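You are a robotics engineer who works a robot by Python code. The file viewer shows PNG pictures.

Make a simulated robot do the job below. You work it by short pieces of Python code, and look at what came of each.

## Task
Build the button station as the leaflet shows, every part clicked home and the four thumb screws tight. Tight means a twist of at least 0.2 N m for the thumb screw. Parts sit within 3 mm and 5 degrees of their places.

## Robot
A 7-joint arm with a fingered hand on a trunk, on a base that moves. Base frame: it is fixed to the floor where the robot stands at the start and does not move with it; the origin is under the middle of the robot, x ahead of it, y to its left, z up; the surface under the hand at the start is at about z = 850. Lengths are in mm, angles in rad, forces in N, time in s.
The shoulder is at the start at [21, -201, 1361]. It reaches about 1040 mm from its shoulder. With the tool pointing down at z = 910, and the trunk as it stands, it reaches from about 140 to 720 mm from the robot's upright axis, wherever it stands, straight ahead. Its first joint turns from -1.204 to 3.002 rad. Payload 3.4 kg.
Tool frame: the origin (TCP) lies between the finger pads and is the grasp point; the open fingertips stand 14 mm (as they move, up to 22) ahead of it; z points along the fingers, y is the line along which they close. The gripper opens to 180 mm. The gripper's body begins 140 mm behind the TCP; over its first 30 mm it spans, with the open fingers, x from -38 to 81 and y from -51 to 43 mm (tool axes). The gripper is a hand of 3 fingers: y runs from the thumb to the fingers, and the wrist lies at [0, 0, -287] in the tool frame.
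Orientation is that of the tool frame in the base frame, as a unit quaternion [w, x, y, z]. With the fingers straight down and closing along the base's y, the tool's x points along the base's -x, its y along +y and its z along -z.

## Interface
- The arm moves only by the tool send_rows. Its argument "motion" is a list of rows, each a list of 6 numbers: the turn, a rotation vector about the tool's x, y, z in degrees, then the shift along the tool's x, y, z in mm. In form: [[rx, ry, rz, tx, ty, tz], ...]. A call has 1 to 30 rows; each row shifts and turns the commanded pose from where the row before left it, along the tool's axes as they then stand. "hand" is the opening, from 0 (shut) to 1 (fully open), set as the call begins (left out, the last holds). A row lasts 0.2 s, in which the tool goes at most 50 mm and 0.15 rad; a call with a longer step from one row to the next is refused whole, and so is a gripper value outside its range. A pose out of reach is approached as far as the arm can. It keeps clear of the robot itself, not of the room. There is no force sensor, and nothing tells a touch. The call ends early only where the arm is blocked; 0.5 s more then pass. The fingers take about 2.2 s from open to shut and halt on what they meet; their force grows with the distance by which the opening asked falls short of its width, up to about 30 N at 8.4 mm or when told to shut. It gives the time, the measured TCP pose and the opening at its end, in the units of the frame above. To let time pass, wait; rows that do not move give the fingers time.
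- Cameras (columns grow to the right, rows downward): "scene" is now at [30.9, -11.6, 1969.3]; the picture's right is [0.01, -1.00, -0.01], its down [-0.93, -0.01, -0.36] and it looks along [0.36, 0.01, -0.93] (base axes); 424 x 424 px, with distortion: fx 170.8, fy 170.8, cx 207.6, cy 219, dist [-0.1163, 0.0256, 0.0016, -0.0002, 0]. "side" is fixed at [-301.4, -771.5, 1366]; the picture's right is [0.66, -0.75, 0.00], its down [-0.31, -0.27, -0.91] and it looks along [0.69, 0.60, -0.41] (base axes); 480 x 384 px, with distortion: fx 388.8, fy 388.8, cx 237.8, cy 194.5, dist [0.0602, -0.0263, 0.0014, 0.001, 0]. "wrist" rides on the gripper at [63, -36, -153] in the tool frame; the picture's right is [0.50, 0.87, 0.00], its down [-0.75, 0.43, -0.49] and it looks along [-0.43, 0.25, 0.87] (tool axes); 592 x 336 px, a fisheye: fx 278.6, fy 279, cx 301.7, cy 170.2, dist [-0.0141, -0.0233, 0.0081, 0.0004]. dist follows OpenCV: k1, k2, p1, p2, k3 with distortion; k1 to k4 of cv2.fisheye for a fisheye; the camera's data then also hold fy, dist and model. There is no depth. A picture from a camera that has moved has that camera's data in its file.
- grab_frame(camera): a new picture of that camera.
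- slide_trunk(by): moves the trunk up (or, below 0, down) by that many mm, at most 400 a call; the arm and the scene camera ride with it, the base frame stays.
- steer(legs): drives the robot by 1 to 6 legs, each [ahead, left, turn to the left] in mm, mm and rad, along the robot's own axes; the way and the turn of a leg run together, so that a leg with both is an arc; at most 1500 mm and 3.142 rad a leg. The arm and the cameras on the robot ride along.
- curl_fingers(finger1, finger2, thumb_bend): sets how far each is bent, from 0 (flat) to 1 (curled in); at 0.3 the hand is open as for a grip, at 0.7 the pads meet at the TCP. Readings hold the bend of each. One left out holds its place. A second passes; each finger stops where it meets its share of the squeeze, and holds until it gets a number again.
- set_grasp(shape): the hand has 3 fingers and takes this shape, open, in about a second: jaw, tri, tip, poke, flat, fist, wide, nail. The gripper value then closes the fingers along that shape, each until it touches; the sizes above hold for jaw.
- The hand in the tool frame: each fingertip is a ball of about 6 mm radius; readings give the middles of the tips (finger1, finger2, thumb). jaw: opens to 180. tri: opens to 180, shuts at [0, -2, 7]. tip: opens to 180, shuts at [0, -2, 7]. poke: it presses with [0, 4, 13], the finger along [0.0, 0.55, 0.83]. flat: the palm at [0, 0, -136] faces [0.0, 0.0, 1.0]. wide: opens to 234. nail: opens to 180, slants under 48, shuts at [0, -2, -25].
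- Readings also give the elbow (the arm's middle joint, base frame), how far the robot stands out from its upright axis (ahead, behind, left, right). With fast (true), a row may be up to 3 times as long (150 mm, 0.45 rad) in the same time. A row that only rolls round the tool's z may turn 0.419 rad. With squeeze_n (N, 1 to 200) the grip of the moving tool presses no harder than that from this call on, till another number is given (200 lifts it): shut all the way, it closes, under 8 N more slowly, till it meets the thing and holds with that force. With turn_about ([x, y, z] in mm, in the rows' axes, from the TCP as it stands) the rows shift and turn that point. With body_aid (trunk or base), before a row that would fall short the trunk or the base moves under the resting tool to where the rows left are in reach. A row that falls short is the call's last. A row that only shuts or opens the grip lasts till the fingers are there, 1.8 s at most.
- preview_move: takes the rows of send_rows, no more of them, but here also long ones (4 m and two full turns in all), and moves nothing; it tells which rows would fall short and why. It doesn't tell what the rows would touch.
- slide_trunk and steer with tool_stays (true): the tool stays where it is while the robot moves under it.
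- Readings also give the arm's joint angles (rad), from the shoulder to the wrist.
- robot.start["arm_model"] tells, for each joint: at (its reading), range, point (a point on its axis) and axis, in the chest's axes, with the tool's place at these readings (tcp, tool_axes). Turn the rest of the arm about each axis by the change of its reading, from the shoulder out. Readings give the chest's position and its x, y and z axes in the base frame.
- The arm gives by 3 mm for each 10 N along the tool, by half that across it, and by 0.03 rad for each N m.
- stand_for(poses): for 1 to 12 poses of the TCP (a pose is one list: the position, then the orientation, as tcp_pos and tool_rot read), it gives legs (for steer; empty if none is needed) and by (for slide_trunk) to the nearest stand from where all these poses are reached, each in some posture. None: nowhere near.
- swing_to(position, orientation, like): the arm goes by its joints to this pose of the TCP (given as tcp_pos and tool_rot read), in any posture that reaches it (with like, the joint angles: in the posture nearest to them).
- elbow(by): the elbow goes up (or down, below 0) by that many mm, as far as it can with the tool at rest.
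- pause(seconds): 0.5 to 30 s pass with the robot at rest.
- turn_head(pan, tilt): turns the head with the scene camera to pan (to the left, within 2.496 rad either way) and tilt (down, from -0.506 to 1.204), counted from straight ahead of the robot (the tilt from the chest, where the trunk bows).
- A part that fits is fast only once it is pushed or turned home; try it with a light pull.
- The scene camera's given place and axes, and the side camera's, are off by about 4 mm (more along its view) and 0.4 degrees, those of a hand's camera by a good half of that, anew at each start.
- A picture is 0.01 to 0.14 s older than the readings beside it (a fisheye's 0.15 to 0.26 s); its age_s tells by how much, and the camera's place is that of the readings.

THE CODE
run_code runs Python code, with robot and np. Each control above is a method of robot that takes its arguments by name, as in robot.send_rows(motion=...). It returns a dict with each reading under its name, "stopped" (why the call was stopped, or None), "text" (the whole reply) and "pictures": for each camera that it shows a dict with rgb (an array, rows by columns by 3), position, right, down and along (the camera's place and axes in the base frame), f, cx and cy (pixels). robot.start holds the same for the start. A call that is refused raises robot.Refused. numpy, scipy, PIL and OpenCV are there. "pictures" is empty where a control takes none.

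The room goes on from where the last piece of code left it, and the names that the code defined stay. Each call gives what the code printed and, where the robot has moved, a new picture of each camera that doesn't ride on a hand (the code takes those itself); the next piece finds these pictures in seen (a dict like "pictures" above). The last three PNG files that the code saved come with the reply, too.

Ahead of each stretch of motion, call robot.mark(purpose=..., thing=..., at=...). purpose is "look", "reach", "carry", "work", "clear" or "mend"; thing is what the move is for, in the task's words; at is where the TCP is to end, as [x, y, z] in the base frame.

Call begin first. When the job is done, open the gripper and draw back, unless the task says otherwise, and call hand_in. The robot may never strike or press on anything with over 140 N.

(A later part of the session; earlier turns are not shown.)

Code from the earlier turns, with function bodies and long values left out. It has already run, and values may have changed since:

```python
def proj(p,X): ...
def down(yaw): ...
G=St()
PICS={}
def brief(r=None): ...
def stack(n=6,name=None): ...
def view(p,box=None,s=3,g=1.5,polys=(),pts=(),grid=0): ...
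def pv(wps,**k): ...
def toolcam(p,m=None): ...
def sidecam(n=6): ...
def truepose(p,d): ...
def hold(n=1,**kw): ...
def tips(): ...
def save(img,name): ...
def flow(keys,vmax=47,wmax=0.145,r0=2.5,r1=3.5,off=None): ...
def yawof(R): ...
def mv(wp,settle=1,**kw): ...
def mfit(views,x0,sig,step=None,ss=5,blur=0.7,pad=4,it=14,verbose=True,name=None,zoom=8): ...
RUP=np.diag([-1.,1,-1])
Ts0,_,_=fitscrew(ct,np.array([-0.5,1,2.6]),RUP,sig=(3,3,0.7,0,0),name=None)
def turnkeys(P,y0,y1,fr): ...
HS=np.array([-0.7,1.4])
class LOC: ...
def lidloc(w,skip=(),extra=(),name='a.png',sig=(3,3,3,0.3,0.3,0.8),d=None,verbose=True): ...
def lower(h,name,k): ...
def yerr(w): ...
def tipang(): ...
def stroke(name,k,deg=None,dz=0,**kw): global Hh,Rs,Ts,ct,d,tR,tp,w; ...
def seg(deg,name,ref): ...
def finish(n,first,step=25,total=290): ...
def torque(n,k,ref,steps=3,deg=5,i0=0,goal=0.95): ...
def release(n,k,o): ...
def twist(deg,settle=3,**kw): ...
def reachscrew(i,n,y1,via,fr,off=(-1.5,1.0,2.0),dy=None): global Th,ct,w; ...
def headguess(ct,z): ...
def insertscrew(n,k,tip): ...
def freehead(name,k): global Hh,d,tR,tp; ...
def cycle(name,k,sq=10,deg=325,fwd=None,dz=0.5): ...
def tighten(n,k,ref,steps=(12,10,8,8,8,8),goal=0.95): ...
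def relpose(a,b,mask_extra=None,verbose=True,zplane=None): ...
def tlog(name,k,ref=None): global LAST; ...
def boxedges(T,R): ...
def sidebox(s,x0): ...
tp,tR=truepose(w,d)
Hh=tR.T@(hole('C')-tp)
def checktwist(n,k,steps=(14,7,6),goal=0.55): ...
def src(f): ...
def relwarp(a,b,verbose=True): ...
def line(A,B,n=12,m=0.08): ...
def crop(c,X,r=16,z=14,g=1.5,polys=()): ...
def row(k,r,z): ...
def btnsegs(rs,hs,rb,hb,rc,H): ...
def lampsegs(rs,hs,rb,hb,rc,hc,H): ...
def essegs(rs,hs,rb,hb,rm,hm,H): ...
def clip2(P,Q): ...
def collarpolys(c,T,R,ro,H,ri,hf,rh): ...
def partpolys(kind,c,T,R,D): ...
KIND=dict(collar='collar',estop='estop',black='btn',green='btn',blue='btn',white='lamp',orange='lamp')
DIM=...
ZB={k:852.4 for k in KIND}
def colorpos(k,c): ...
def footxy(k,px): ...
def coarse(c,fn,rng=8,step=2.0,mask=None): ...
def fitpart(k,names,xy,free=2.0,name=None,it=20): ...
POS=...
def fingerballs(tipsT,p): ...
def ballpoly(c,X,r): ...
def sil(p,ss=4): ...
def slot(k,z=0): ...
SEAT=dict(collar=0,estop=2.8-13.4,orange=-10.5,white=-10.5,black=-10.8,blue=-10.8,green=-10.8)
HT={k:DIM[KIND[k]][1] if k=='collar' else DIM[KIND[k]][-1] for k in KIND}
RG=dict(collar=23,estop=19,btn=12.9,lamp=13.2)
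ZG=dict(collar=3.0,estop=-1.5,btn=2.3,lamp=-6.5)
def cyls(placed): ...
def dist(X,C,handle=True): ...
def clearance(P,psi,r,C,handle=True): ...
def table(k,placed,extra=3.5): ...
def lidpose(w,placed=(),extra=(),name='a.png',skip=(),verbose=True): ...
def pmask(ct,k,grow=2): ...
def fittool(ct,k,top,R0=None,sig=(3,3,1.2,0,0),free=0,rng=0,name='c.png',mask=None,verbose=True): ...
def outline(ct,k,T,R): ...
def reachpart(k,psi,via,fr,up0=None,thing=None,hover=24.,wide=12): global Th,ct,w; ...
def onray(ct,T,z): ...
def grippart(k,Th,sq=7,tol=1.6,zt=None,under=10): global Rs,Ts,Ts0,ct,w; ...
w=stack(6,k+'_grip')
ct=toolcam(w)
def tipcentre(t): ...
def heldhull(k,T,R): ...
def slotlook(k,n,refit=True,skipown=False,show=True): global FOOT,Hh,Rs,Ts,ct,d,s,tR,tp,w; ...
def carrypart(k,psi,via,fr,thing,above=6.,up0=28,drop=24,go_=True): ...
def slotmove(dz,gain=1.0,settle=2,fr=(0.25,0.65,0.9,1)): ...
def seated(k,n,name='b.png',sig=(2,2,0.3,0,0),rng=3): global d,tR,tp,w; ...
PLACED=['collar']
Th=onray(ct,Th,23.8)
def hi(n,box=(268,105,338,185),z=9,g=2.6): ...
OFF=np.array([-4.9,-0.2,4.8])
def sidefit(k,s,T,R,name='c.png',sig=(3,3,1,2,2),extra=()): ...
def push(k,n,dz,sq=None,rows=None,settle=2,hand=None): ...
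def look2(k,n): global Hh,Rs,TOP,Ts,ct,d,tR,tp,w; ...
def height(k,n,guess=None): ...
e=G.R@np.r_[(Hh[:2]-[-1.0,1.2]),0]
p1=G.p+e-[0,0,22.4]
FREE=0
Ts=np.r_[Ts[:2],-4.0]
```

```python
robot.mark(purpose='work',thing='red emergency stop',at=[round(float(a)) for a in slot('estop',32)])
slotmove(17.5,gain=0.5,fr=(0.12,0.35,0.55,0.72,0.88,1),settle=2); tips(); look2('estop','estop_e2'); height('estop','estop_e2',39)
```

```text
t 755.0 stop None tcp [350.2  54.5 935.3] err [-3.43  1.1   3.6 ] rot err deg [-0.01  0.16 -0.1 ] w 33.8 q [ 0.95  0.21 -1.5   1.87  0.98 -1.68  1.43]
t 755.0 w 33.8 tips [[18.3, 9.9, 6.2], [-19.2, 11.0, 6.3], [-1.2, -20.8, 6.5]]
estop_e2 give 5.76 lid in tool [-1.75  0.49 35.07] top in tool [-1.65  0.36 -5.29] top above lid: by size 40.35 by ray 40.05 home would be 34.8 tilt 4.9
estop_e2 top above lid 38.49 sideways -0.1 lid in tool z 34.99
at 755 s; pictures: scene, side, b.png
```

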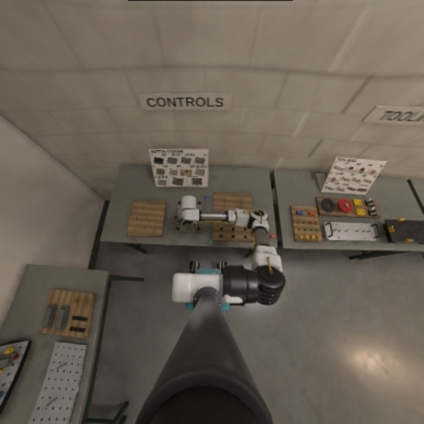

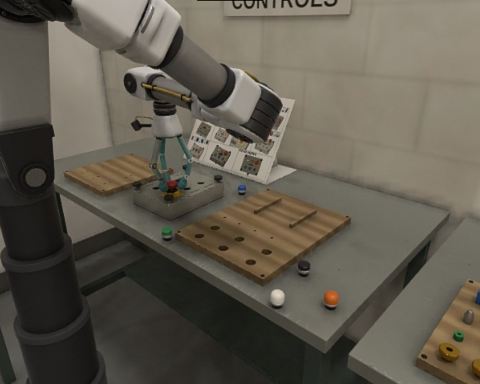

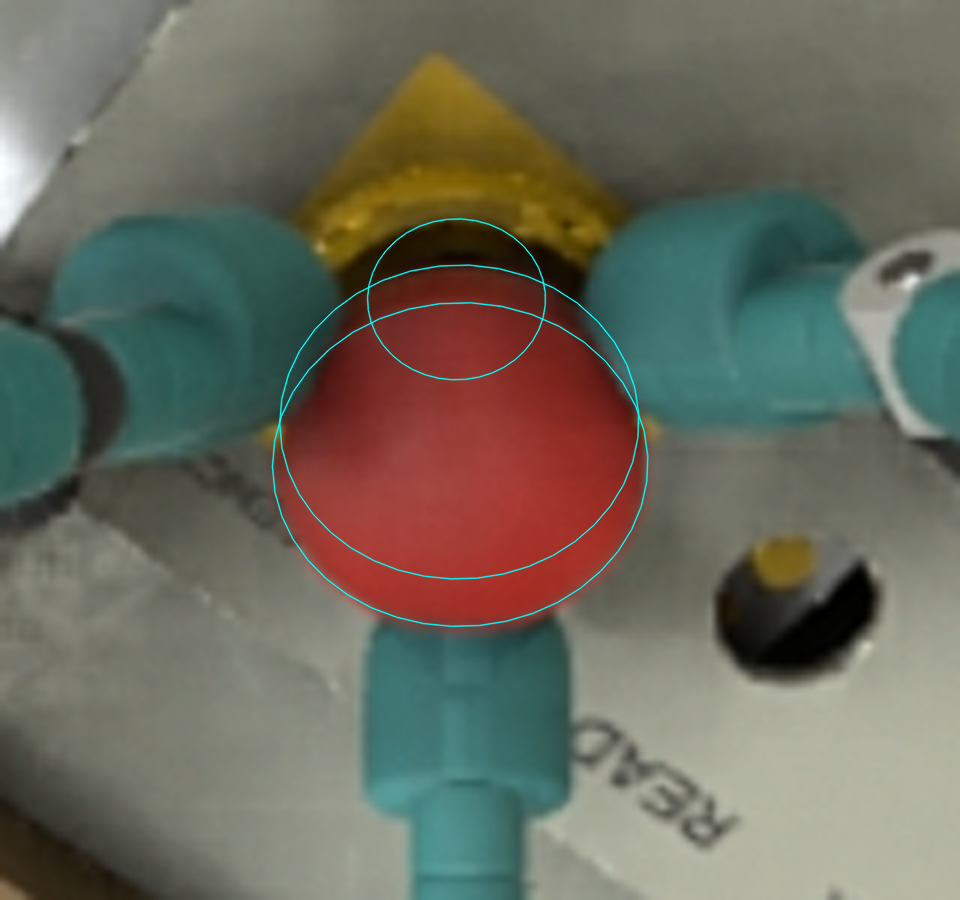

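```python
Rs=RUP.copy(); push('estop','estop_e3',9.5,sq=14); height('estop','estop_e3',36)
```

```text
t 756.5 stop None tcp [351.1  55.2 929.9] err [-2.53  1.8   7.7 ] rot err deg [ 0.09 -0.07  0.14] w 34.3 q [ 0.95  0.21 -1.5   1.86  0.96 -1.67  1.43]
t 756.5 w 34.3 tips [[17.1, 10.8, 5.8], [-19.2, 11.0, 6.3], [-1.2, -20.8, 6.5]]
estop_e3 give 9.77 lid in tool [-1.76  0.36 29.57] top in tool [-1.61  0.36 -6.51] top above lid: by size 36.08 by ray 35.83 home would be 34.8 tilt 2.4
estop_e3 top above lid 35.64 sideways -0.02 lid in tool z 29.63
at 757 s; pictures: scene, side, b.png
```

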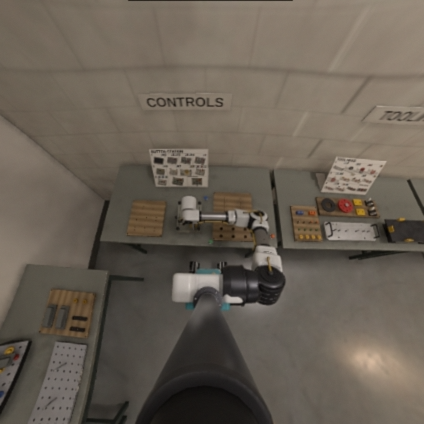

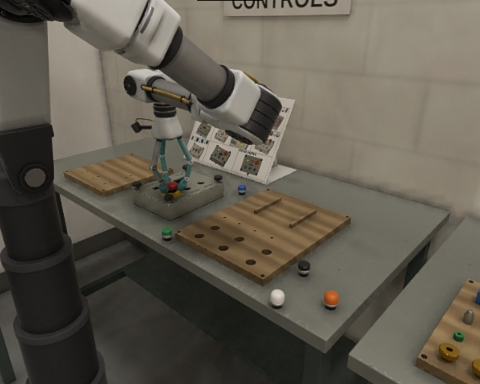

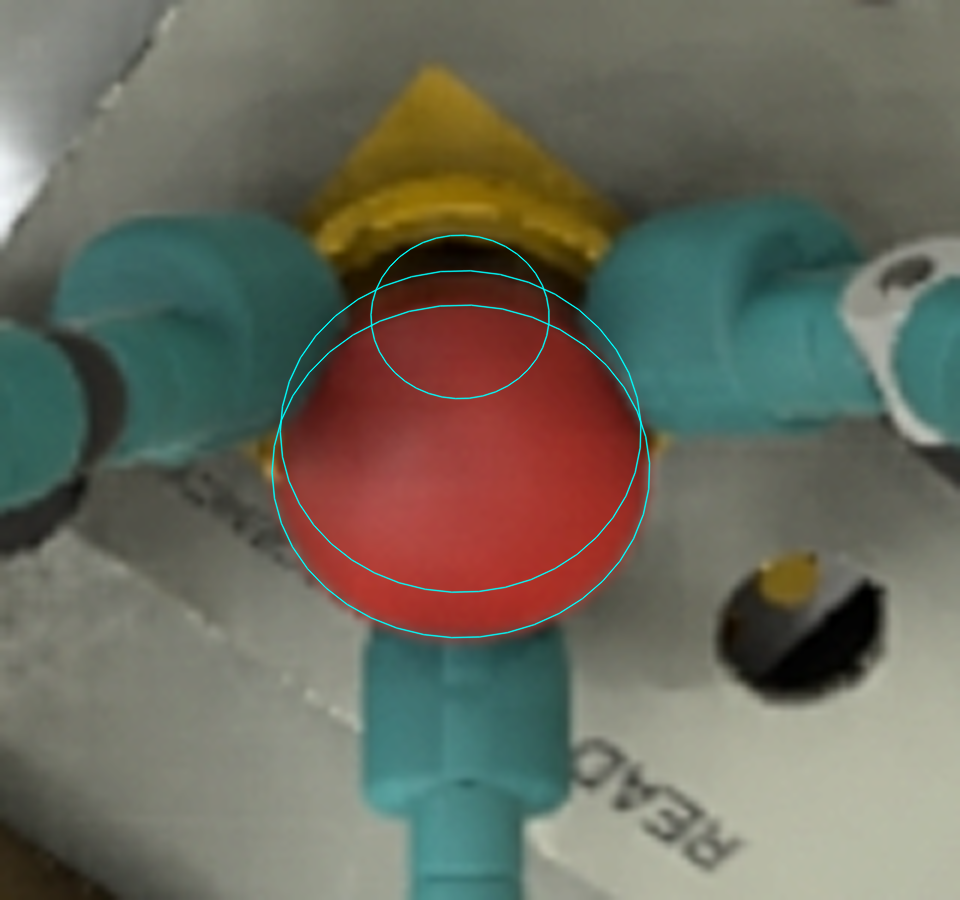

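```python
Rs=RUP.copy(); push('estop','estop_e4',-7.2,settle=3); height('estop','estop_e4',36)
```

```text
t 758.0 stop None tcp [350.9  55.2 931.5] err [-2.73  1.8   2.1 ] rot err deg [-0.01  0.16  0.07] w 34.1 q [ 0.95  0.22 -1.5   1.87  0.97 -1.67  1.43]
t 758.0 w 34.1 tips [[17.1, 10.8, 5.8], [-18.2, 10.9, 6.7], [-1.2, -20.8, 6.5]]
estop_e4 give 3.48 lid in tool [-1.62  0.56 30.48] top in tool [-1.16  0.24 -6.07] top above lid: by size 36.56 by ray 35.42 home would be 34.8 tilt 2.9
estop_e4 top above lid 34.84 sideways -0.1 lid in tool z 30.45
at 758 s; pictures: scene, side, b.png
```

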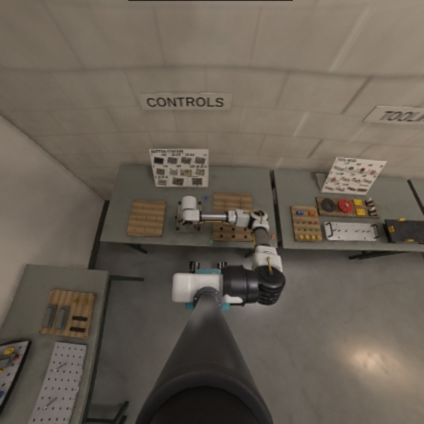

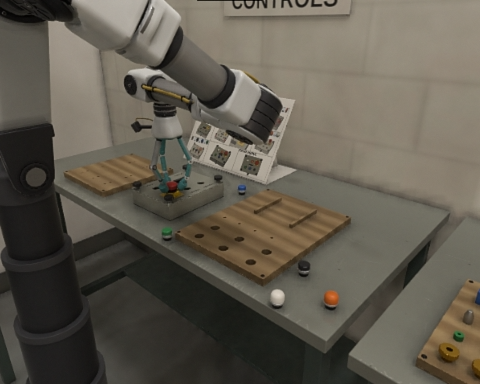

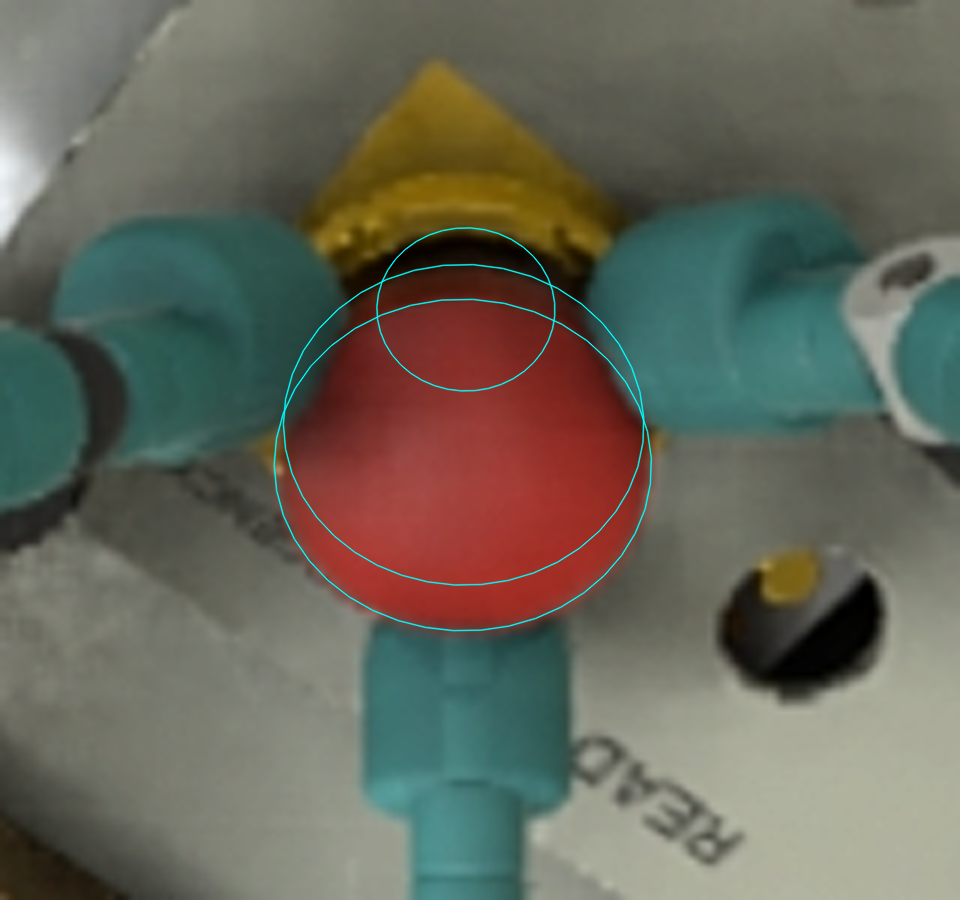

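```python
robot.mark(purpose='clear',thing='red emergency stop',at=[round(float(a)) for a in slot('estop',70)])
hold(2,hand=46/180); brief(); Rs=RUP.copy(); look2('estop','estop_e5'); height('estop','estop_e5',35); relpose('estop_e4','estop_e5')
```

```text
t 759.4 stop None tcp [350.5  54.6 933.2] err [-3.13  1.2   3.8 ] rot err deg [0.06 0.25 0.07] w 45.9 q [ 0.95  0.22 -1.5   1.87  0.97 -1.68  1.43]
estop_e5 give 5.1 lid in tool [-0.7   1.68 32.09] top in tool [-0.51  1.75 -3.6 ] top above lid: by size 35.69 by ray 35.43 home would be 34.8 tilt 2.7
estop_e5 top above lid 34.91 sideways -0.22 lid in tool z 32.13
estop_e4 -> estop_e5 lid 102 [-0.93 -1.25  1.71  0.02  0.1   0.05] sd yaw 0.019
estop_e4 -> estop_e5 fixed 88 [-1.05 -1.06  1.61 -0.03  0.04  0.01] sd yaw 0.008
at 759 s; pictures: scene, side, b.png
```

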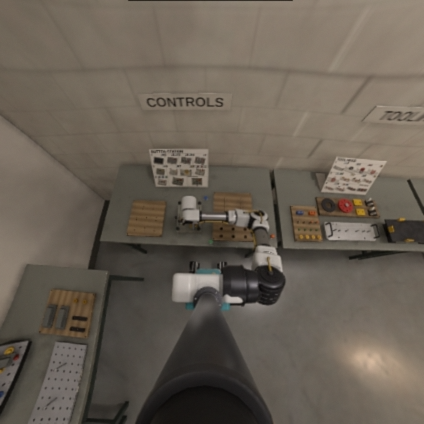

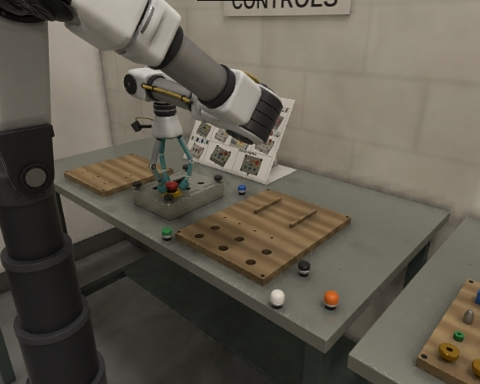

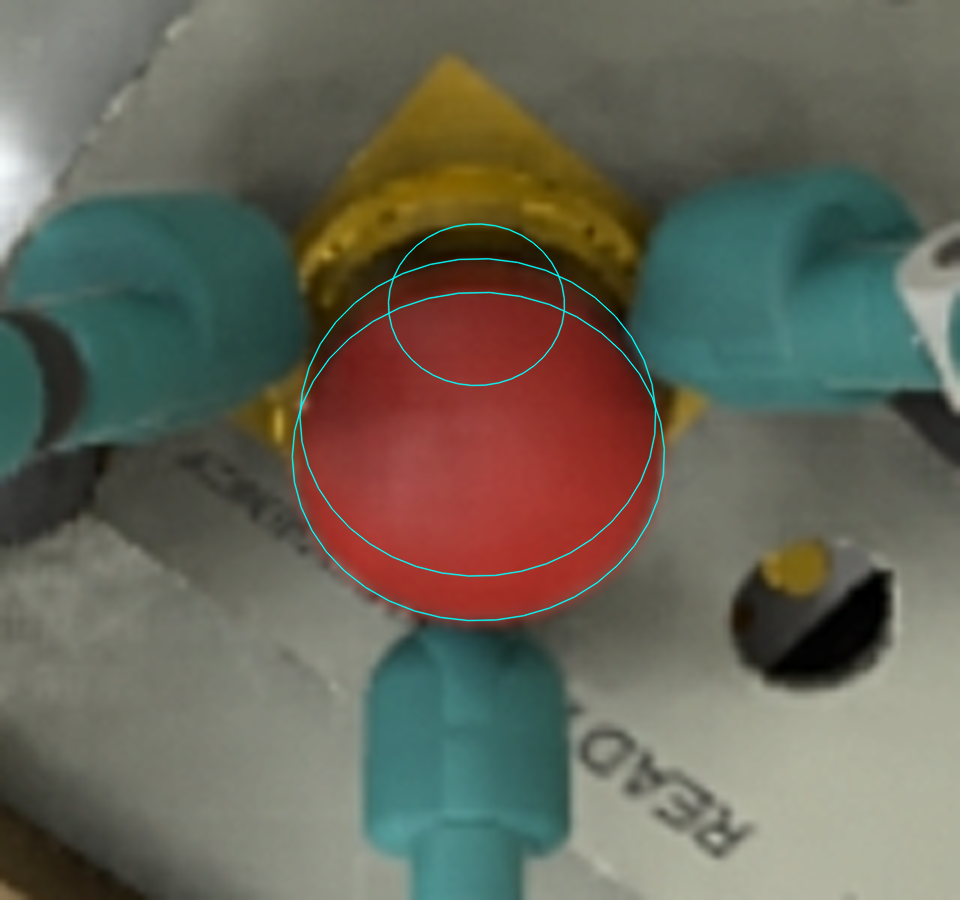

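```python
robot.mark(purpose='work',thing='red emergency stop',at=[round(float(a)) for a in slot('estop',32)])
hold(1,hand=30/180,squeeze_n=10); tips()
mv([(G.p+[0,0,1.0],G.R.copy())],settle=3)
Rs=RUP.copy(); look2('estop','estop_e6'); height('estop','estop_e6',35); relpose('estop_e5','estop_e6')
```

```text
t 760.7 w 36.4 tips [[19.4, 11.2, 7.5], [-20.0, 12.6, 6.7], [-0.7, -22.0, 6.1]]
t 762.2 stop None tcp [350.8  54.9 932.9] err [-2.83  1.5   2.5 ] rot err deg [-0.01  0.16  0.07] w 36.2 q [ 0.95  0.21 -1.5   1.87  0.97 -1.68  1.43]
estop_e6 give 4.06 lid in tool [-0.78  1.27 32.06] top in tool [-0.84  1.29 -3.81] top above lid: by size 35.86 by ray 35.98 home would be 34.8 tilt 3.0
estop_e6 top above lid 35.45 sideways -0.18 lid in tool z 32.1
estop_e5 -> estop_e6 lid 103 [ 0.37  0.33 -0.21  0.04 -0.    0.01] sd yaw 0.015
estop_e5 -> estop_e6 fixed 82 [ 0.42  0.4  -0.34 -0.01 -0.03 -0.  ] sd yaw 0.009
at 762 s; pictures: scene, side, b.png
```

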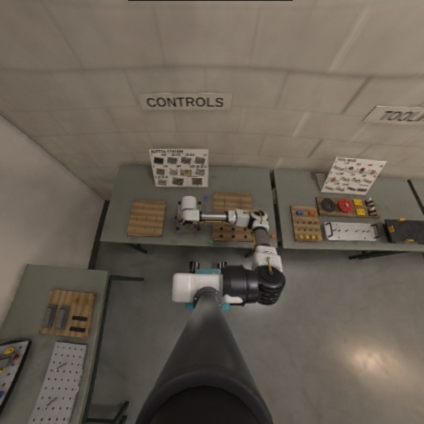

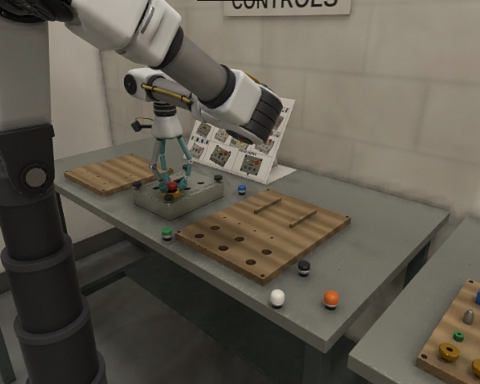

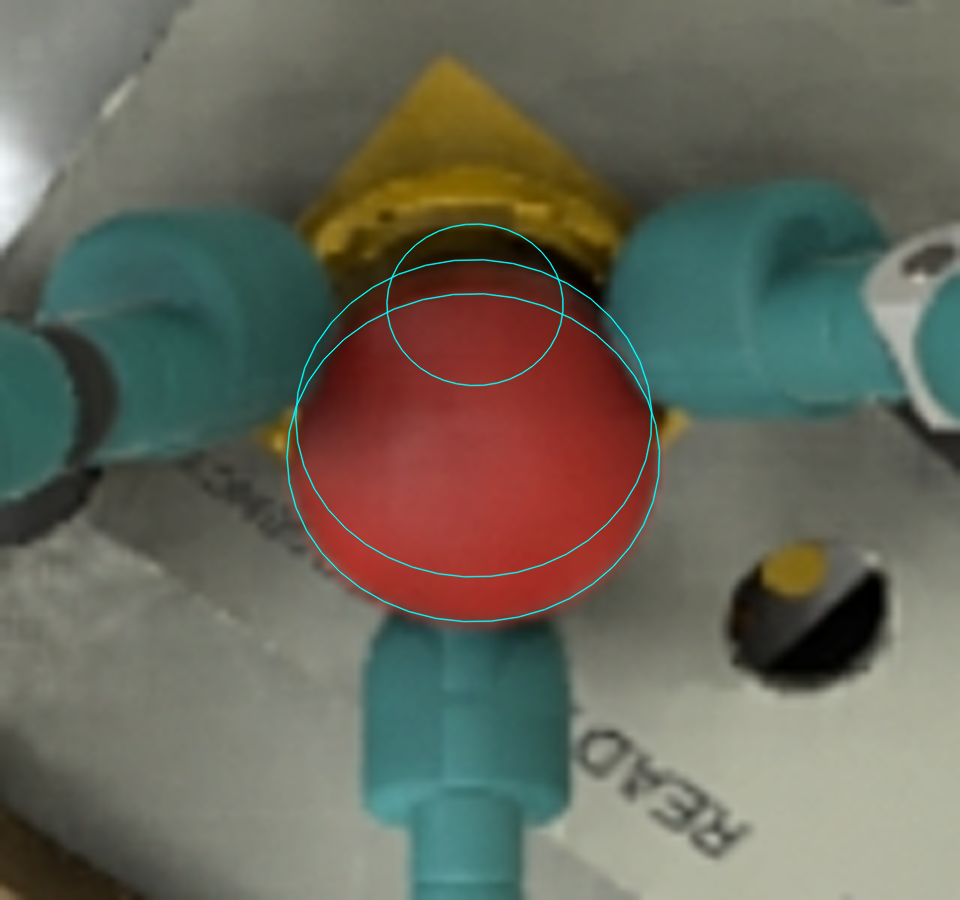

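```python
robot.mark(purpose='clear',thing='red emergency stop',at=[round(float(a)) for a in slot('estop',62)])
hold(1,hand=47/180); tips(); PLACED=['collar','estop']; ZG.update(lamp=-3.5,btn=2.8)
def reachpart(k,psi,via,fr,up0=None,thing=None,hover=24.,wide=12,split=3):
    """the first rows (straight up) keep the opening; the hand takes its new opening on the way"""
    global w,ct,Th
    R1=down(psi); zt=ZG[KIND[k]]+hover; p1=np.r_[POS[k],ZB[k]+HT[k]]-R1@np.r_[HS,zt]-OFF
    y0=yawof(G.R); y0=psi+((y0-psi+180)%360-180)
    P=[G.p]+([G.p+[0,0,up0]] if up0 else [])+via+[p1+[0,0,10],p1]
    wp=flow(turnkeys(P,y0,psi,fr),vmax=46,wmax=0.147,r0=3,r1=4); t=pv(wp,v=50,w=0.15)
    C=cyls(PLACED); print('clearance',[round(float(clearance(p+OFF,yawof(R),G.r['gripper_width']/2,C))) for p,R in wp[:8]])
    if 'every row' not in t: return
    robot.mark(purpose='reach',thing=thing,at=[round(float(a)) for a in p1-[0,0,hover]])
    kw={} if wide is None else dict(hand=(2*RG[KIND[k]]+wide)/180)
    mv(wp,settle=3,**kw); tips()
    w=stack(6,k+'_hover'); ct=toolcam(w); save(view(w,s=2.4),'a.png')
    Th,R=fittool(ct,k,np.r_[HS,zt],rng=8)
    save(view(ct,(240,75,370,200),s=7,g=1.6,polys=outline(ct,k,Th,R)),'b.png')
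OFF=np.array([-4.0,0.8,5.0])
reachpart('orange',-120,[np.array([322,-220,958.])],(0,0,0.55,1,1),up0=30,thing='orange lamp',wide=None)
```

```text
t 763.8 w 46.3 tips [[25.6, 15.2, 7.4], [-25.9, 15.6, 6.4], [-0.1, -28.7, 7.7]]
17 every row is in reach
fingertips at the last pose, as now bent (base frame): [[304.0, -490.0, 898.0], [278.0, -535.0, 898.0], [253.0, -490.0, 897.0]]
clearance [4, 18, 13, 26, 58, 93, 133, 176]
t 768.6 stop None tcp [ 278.  -504.7  904.7] err [-2.94  0.59  3.3 ] rot err deg [-0.07  0.36  0.  ] w 46.3 q [ 0.58  1.51 -1.26  2.15  1.11 -1.06  1.28]
t 768.6 w 46.3 tips [[25.6, 15.2, 7.4], [-25.9, 15.6, 6.4], [-0.3, -29.5, 8.5]]
orange top in tool [-1.19  1.4  19.94] axis [ 0.  0. -1.] dims
at 769 s; pictures: scene, side, a.png, c.png, b.png
```

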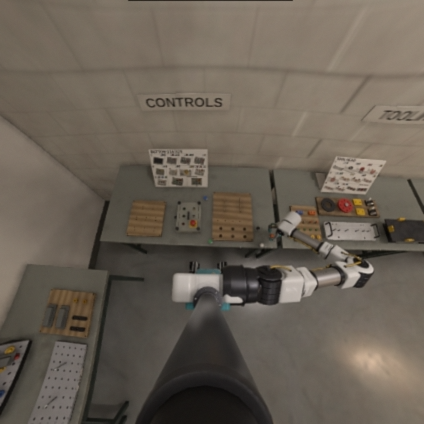

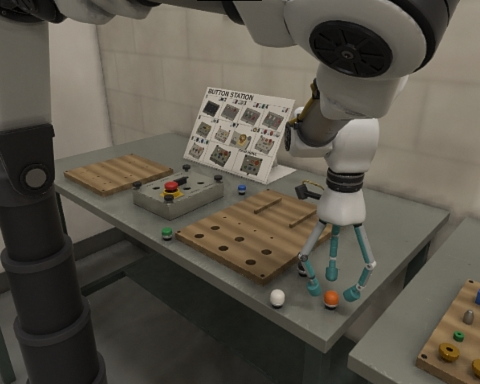

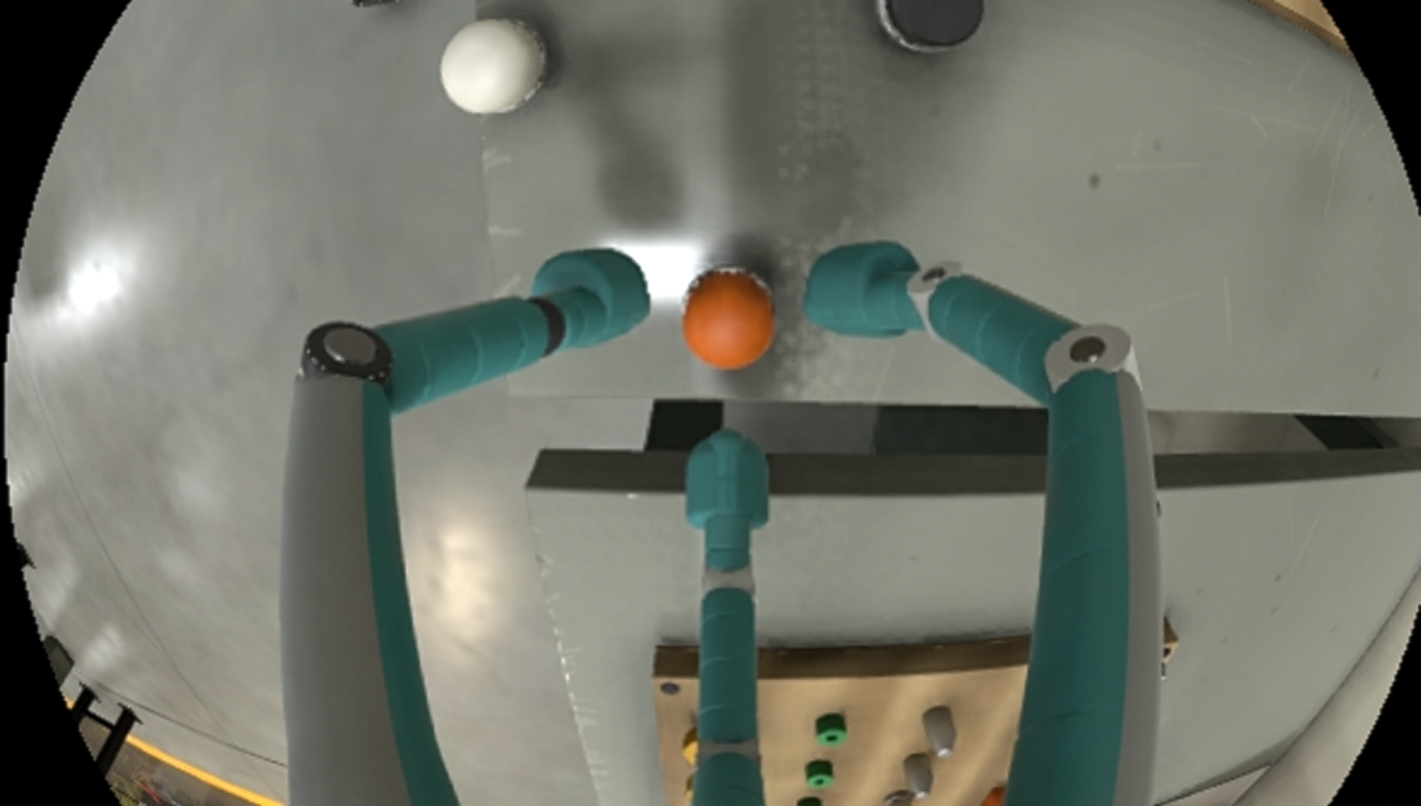

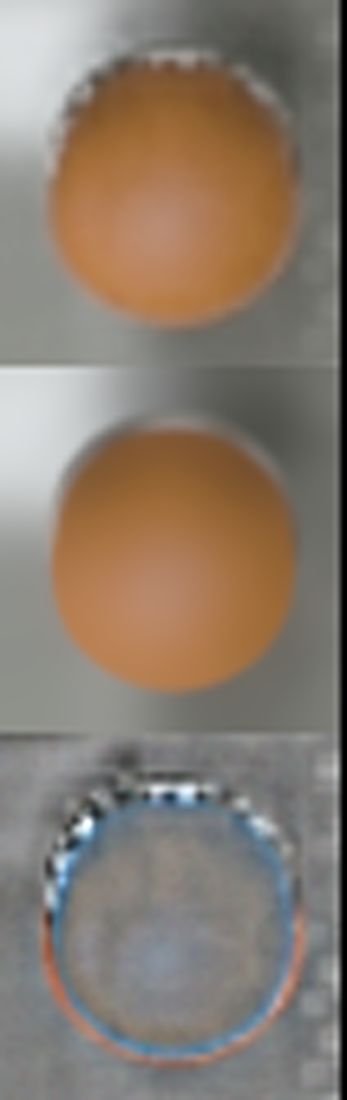

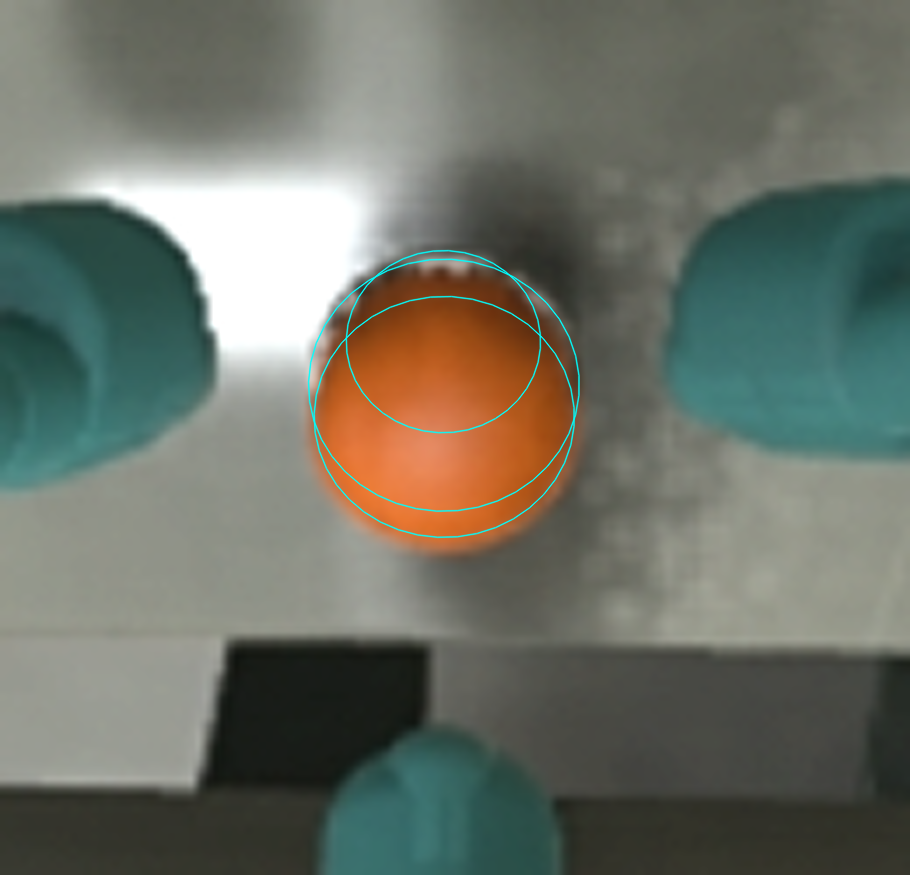

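```python
def grippart(k,Th,sq=7,tol=1.6,zt=None,under=9,hand=None):
    global w,ct,Ts,Ts0,Rs
    zt=ZG[KIND[k]] if zt is None else zt
    dl=G.R@np.array([Th[0]-HS[0],Th[1]-HS[1],Th[2]-zt]); p1=G.p+dl
    wp=flow([(G.p.copy(),G.R.copy()),(np.r_[p1[:2],G.p[2]+0.35*dl[2]],G.R.copy()),(p1,G.R.copy())],vmax=10,r0=1.5,r1=2.5); mv(wp,settle=2,**({} if hand is None else dict(hand=hand/180)))
    w=stack(6,k+'_pre'); ct=toolcam(w); Ts0,Rs=fittool(ct,k,np.r_[HS,zt],rng=3,name=None)
    ok=np.linalg.norm(Ts0[:2]-HS)<tol and abs(Ts0[2]-zt)<1.6; Ts=Ts0
    if ok:
        hold(1,hand=(2*RG[KIND[k]]-under)/180,squeeze_n=sq); tips()
        w=stack(6,k+'_grip'); ct=toolcam(w); Ts,Rs=fittool(ct,k,Ts0,sig=(3,3,0.8,3,3)); relpose(k+'_pre',k+'_grip')
    save(view(ct,(240,90,370,215),s=7,g=1.6,polys=outline(ct,k,Ts,Rs)),'a.png'); return ok
Th=onray(ct,Th,20.3)
grippart('orange',Th,hand=40)
s=sidecam(); u=proj(s,np.r_[POS['orange'],875])[0]; save(view(s,(u[0]-30,u[1]-25,u[0]+30,u[1]+20),s=14),'b.png')
```

```text
t 770.0 stop None tcp [ 278.9 -505.3  880.6] err [-1.79  0.58  3.  ] rot err deg [-0.07  0.36 -0.1 ] w 39.5 q [ 0.56  1.47 -1.28  2.1   1.07 -1.03  1.29]
orange top in tool [-0.74  0.95 -4.31] axis [ 0.  0. -1.] dims 
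t 771.0 w 24.9 tips [[15.4, 9.1, 6.9], [-15.8, 9.3, 7.5], [0.3, -16.8, 7.4]]
orange top in tool [-1.3   1.09 -4.55] axis [ 0.01  0.02 -1.  ] dims 
orange_pre -> orange_grip fixed 25 [ 0.01  0.35  0.17  0.12  0.11 -0.03] sd yaw 0.028
at 771 s; pictures: scene, side, c.png, a.png, b.png
```

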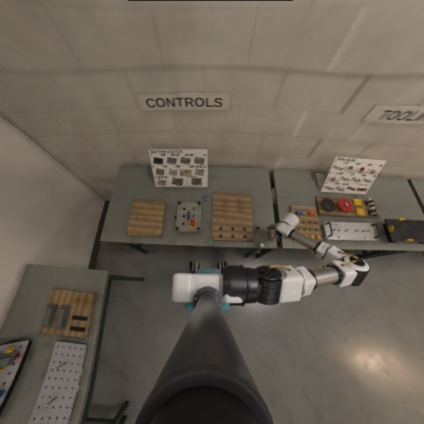

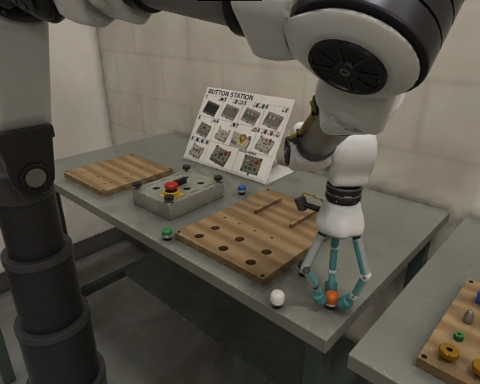

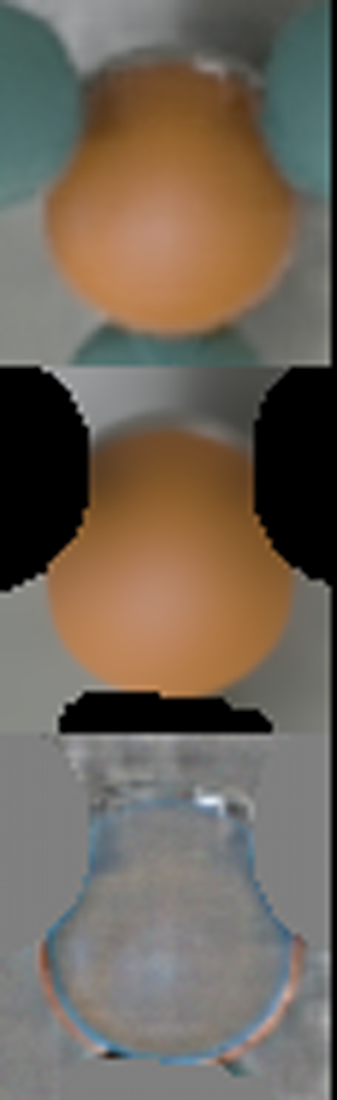

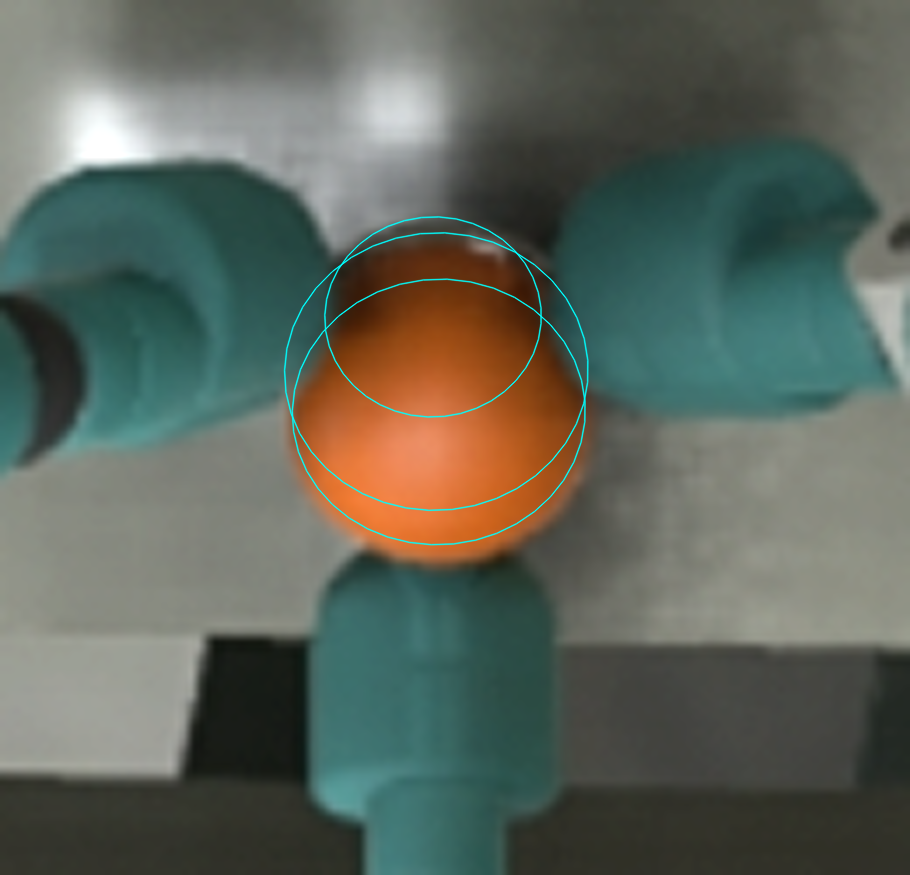

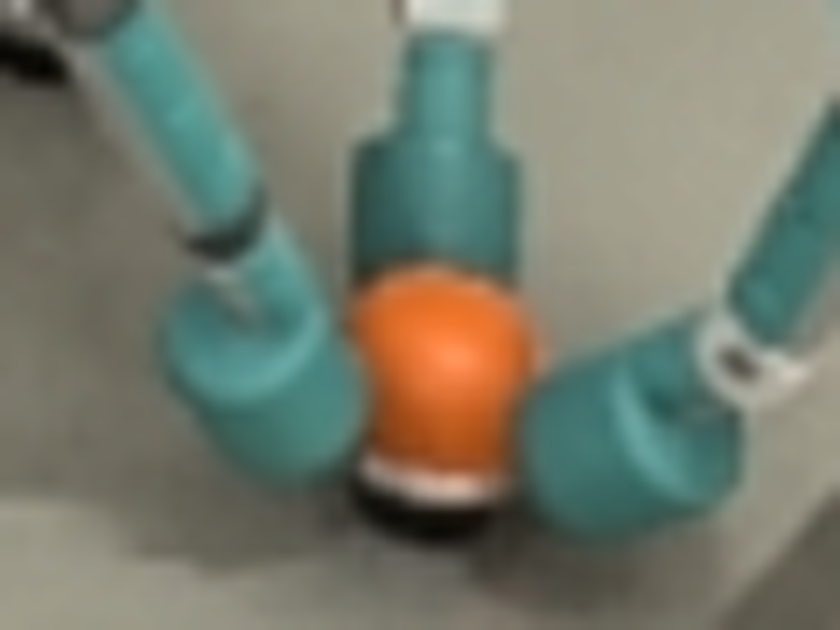

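```python
Ts=onray(ct,Ts,-4.2); Rs=RUP.copy(); OFF=np.array([-4.6,-0.4,5.6])
carrypart('orange',-120,[np.array([352,-230,958.])],(0,0,0.5,1,1),'orange lamp',above=5,up0=30,drop=26)
```

```text
19 every row is in reach
fingertips at the last pose, as now bent (base frame): [[425.0, 64.0, 927.0], [410.0, 38.0, 927.0], [395.0, 64.0, 927.0]]
clearance [178, 138, 102, 70, 42, 18, 14, 12, 7, 6]
t 776.2 stop None tcp [408.8  54.7 932. ] err [-3.44  0.05  0.9 ] rot err deg [-0.02  0.26 -0.16] w 24.5 q [ 0.95  0.17 -1.42  1.69  0.97 -1.67  1.97]
t 776.2 w 24.5 tips [[15.4, 9.1, 6.9], [-15.5, 8.0, 6.2], [0.3, -16.8, 7.4]]
orange top in tool [-1.15  0.59 -4.15] axis [ 0.01  0.01 -1.  ] dims 
lidloc good 85 of 128 tries 7
orange_c1 pic-cmd [-4.04  0.61  3.75] hole in tool [-2.68  1.31 32.44] foot [-1.31  0.29 29.34] foot above lid 3.1 xy err [-1.37  1.02]
at 776 s; pictures: scene, side, a.png, b.png
```

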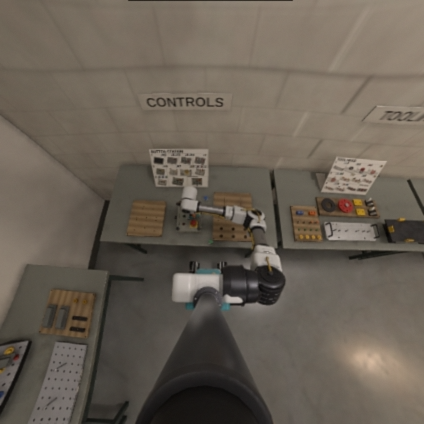

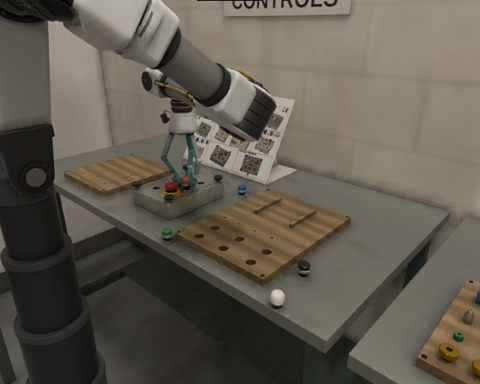

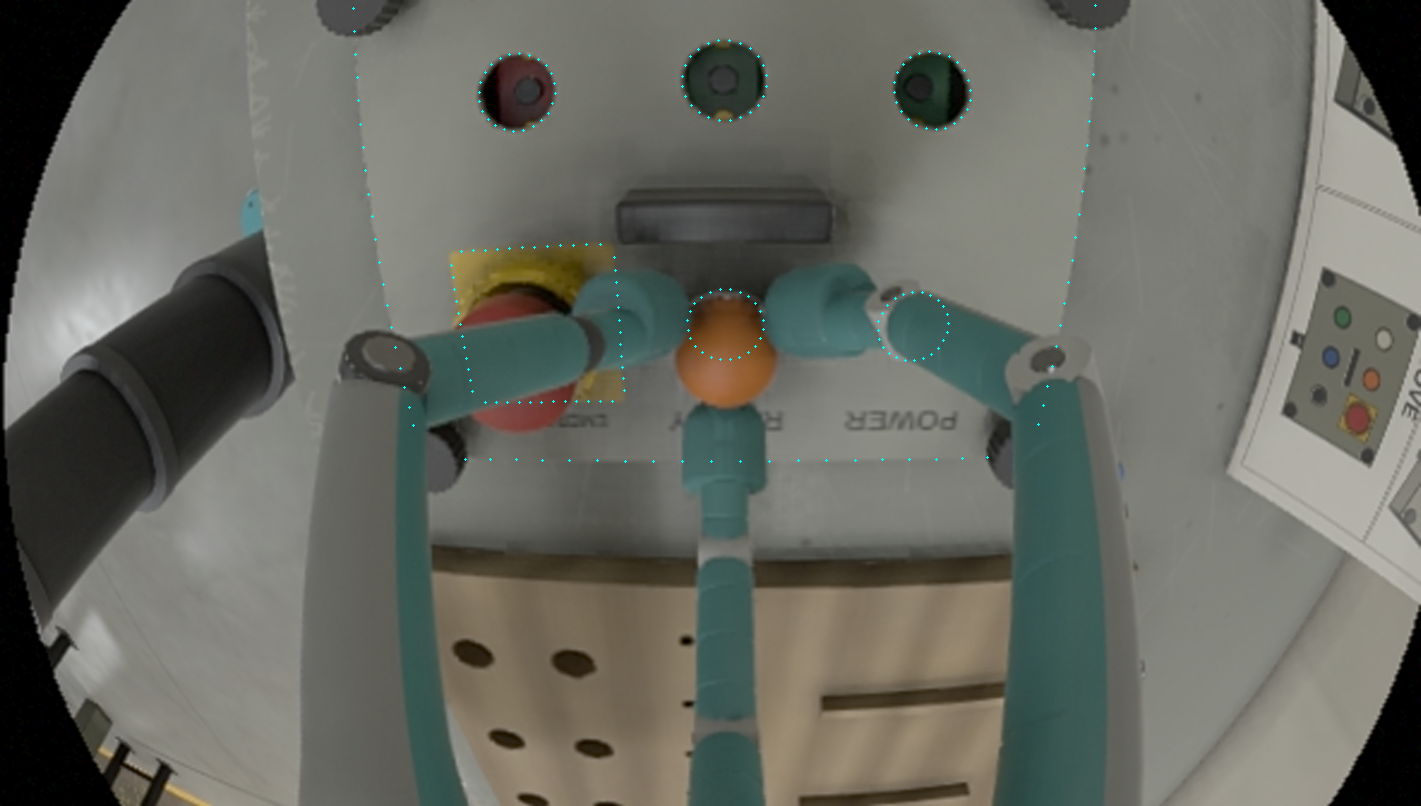

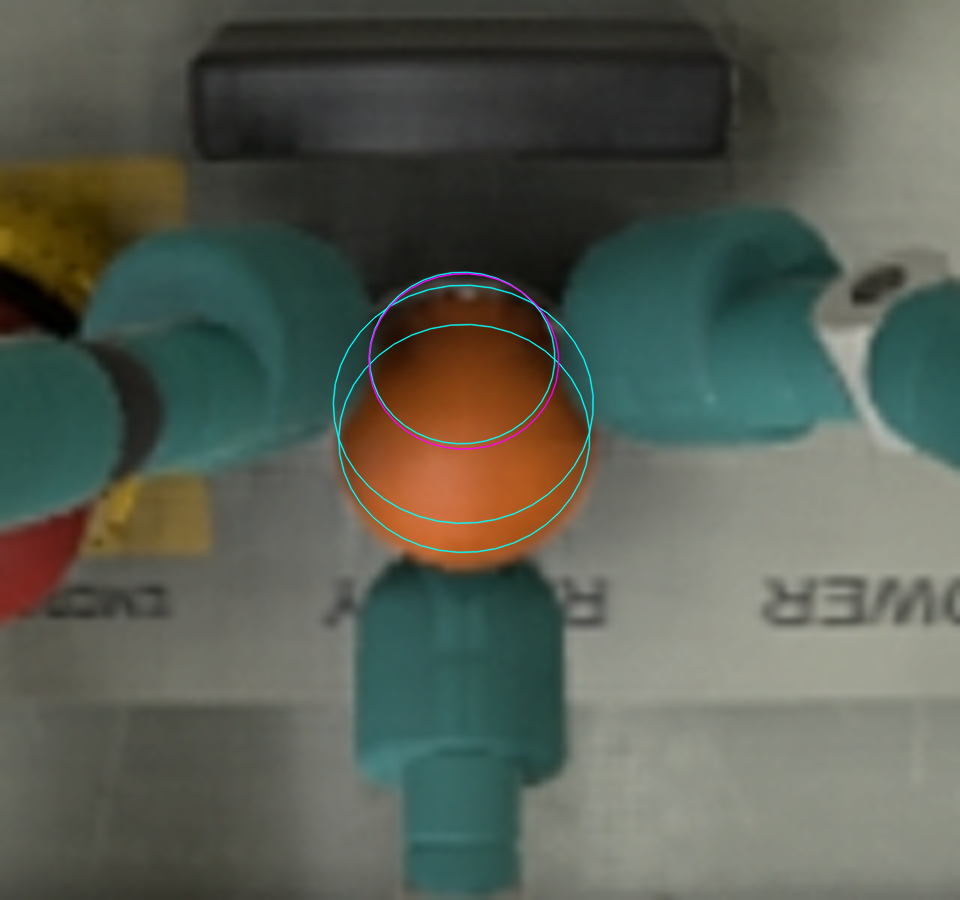

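```python
def lineup(k,tag,thing):
    global FREE
    slotmove(max(0,Hh[2]-FOOT[2]-2.2),gain=0.9,fr=(0.6,1),settle=3); slotlook(k,k+tag+'2',show=False)
    if np.linalg.norm((Hh-FOOT)[:2])>0.9: return False
    FREE=(tp-G.p)[2]; robot.mark(purpose='work',thing=thing,at=[round(float(a)) for a in slot(k,SEAT[k]+HT[k]+Ts[2])])
    slotmove(Hh[2]-FOOT[2]+5.5,gain=0.5,fr=(0.15,0.4,0.7,1),settle=2); tips(); look2(k,k+tag+'3'); height(k,k+tag+'3',HT[k]-5.5); return True
lineup('orange','_c','orange lamp')
```

```text
t 777.4 stop None tcp [410.5  54.4 933.2] err [-1.92  1.27  3.  ] rot err deg [-0.11  0.2  -0.16] w 24.5 q [ 0.95  0.17 -1.41  1.69  0.97 -1.68  1.97]
orange top in tool [-0.94  0.78 -4.16] axis [ 0.01  0.02 -1.  ] dims 
lidloc good 75 of 130 tries 7
orange_c2 pic-cmd [-4.14  0.76  4.21] hole in tool [-1.37  0.59 32.01] foot [-1.28  0.05 29.33] foot above lid 2.69 xy err [-0.09  0.54]
t 778.7 stop None tcp [410.4  53.  925.9] err [-2.23  0.05  3.88] rot err deg [-0.07  0.35 -0.16] w 24.1 q [ 0.94  0.17 -1.42  1.68  0.96 -1.66  1.97]
t 778.7 w 24.1 tips [[14.7, 7.5, 5.5], [-13.6, 8.6, 6.5], [-0.2, -16.5, 6.3]]
orange_c3 give 1.16 lid in tool [-0.56 -0.34 24.99] top in tool [-0.52  0.59 -4.43] top above lid: by size 29.43 by ray 30.31 home would be 23.0 tilt 1.2
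orange_c3 top above lid 30.05 sideways -0.65 lid in tool z 25.02
at 779 s; pictures: scene, side, b.png
```

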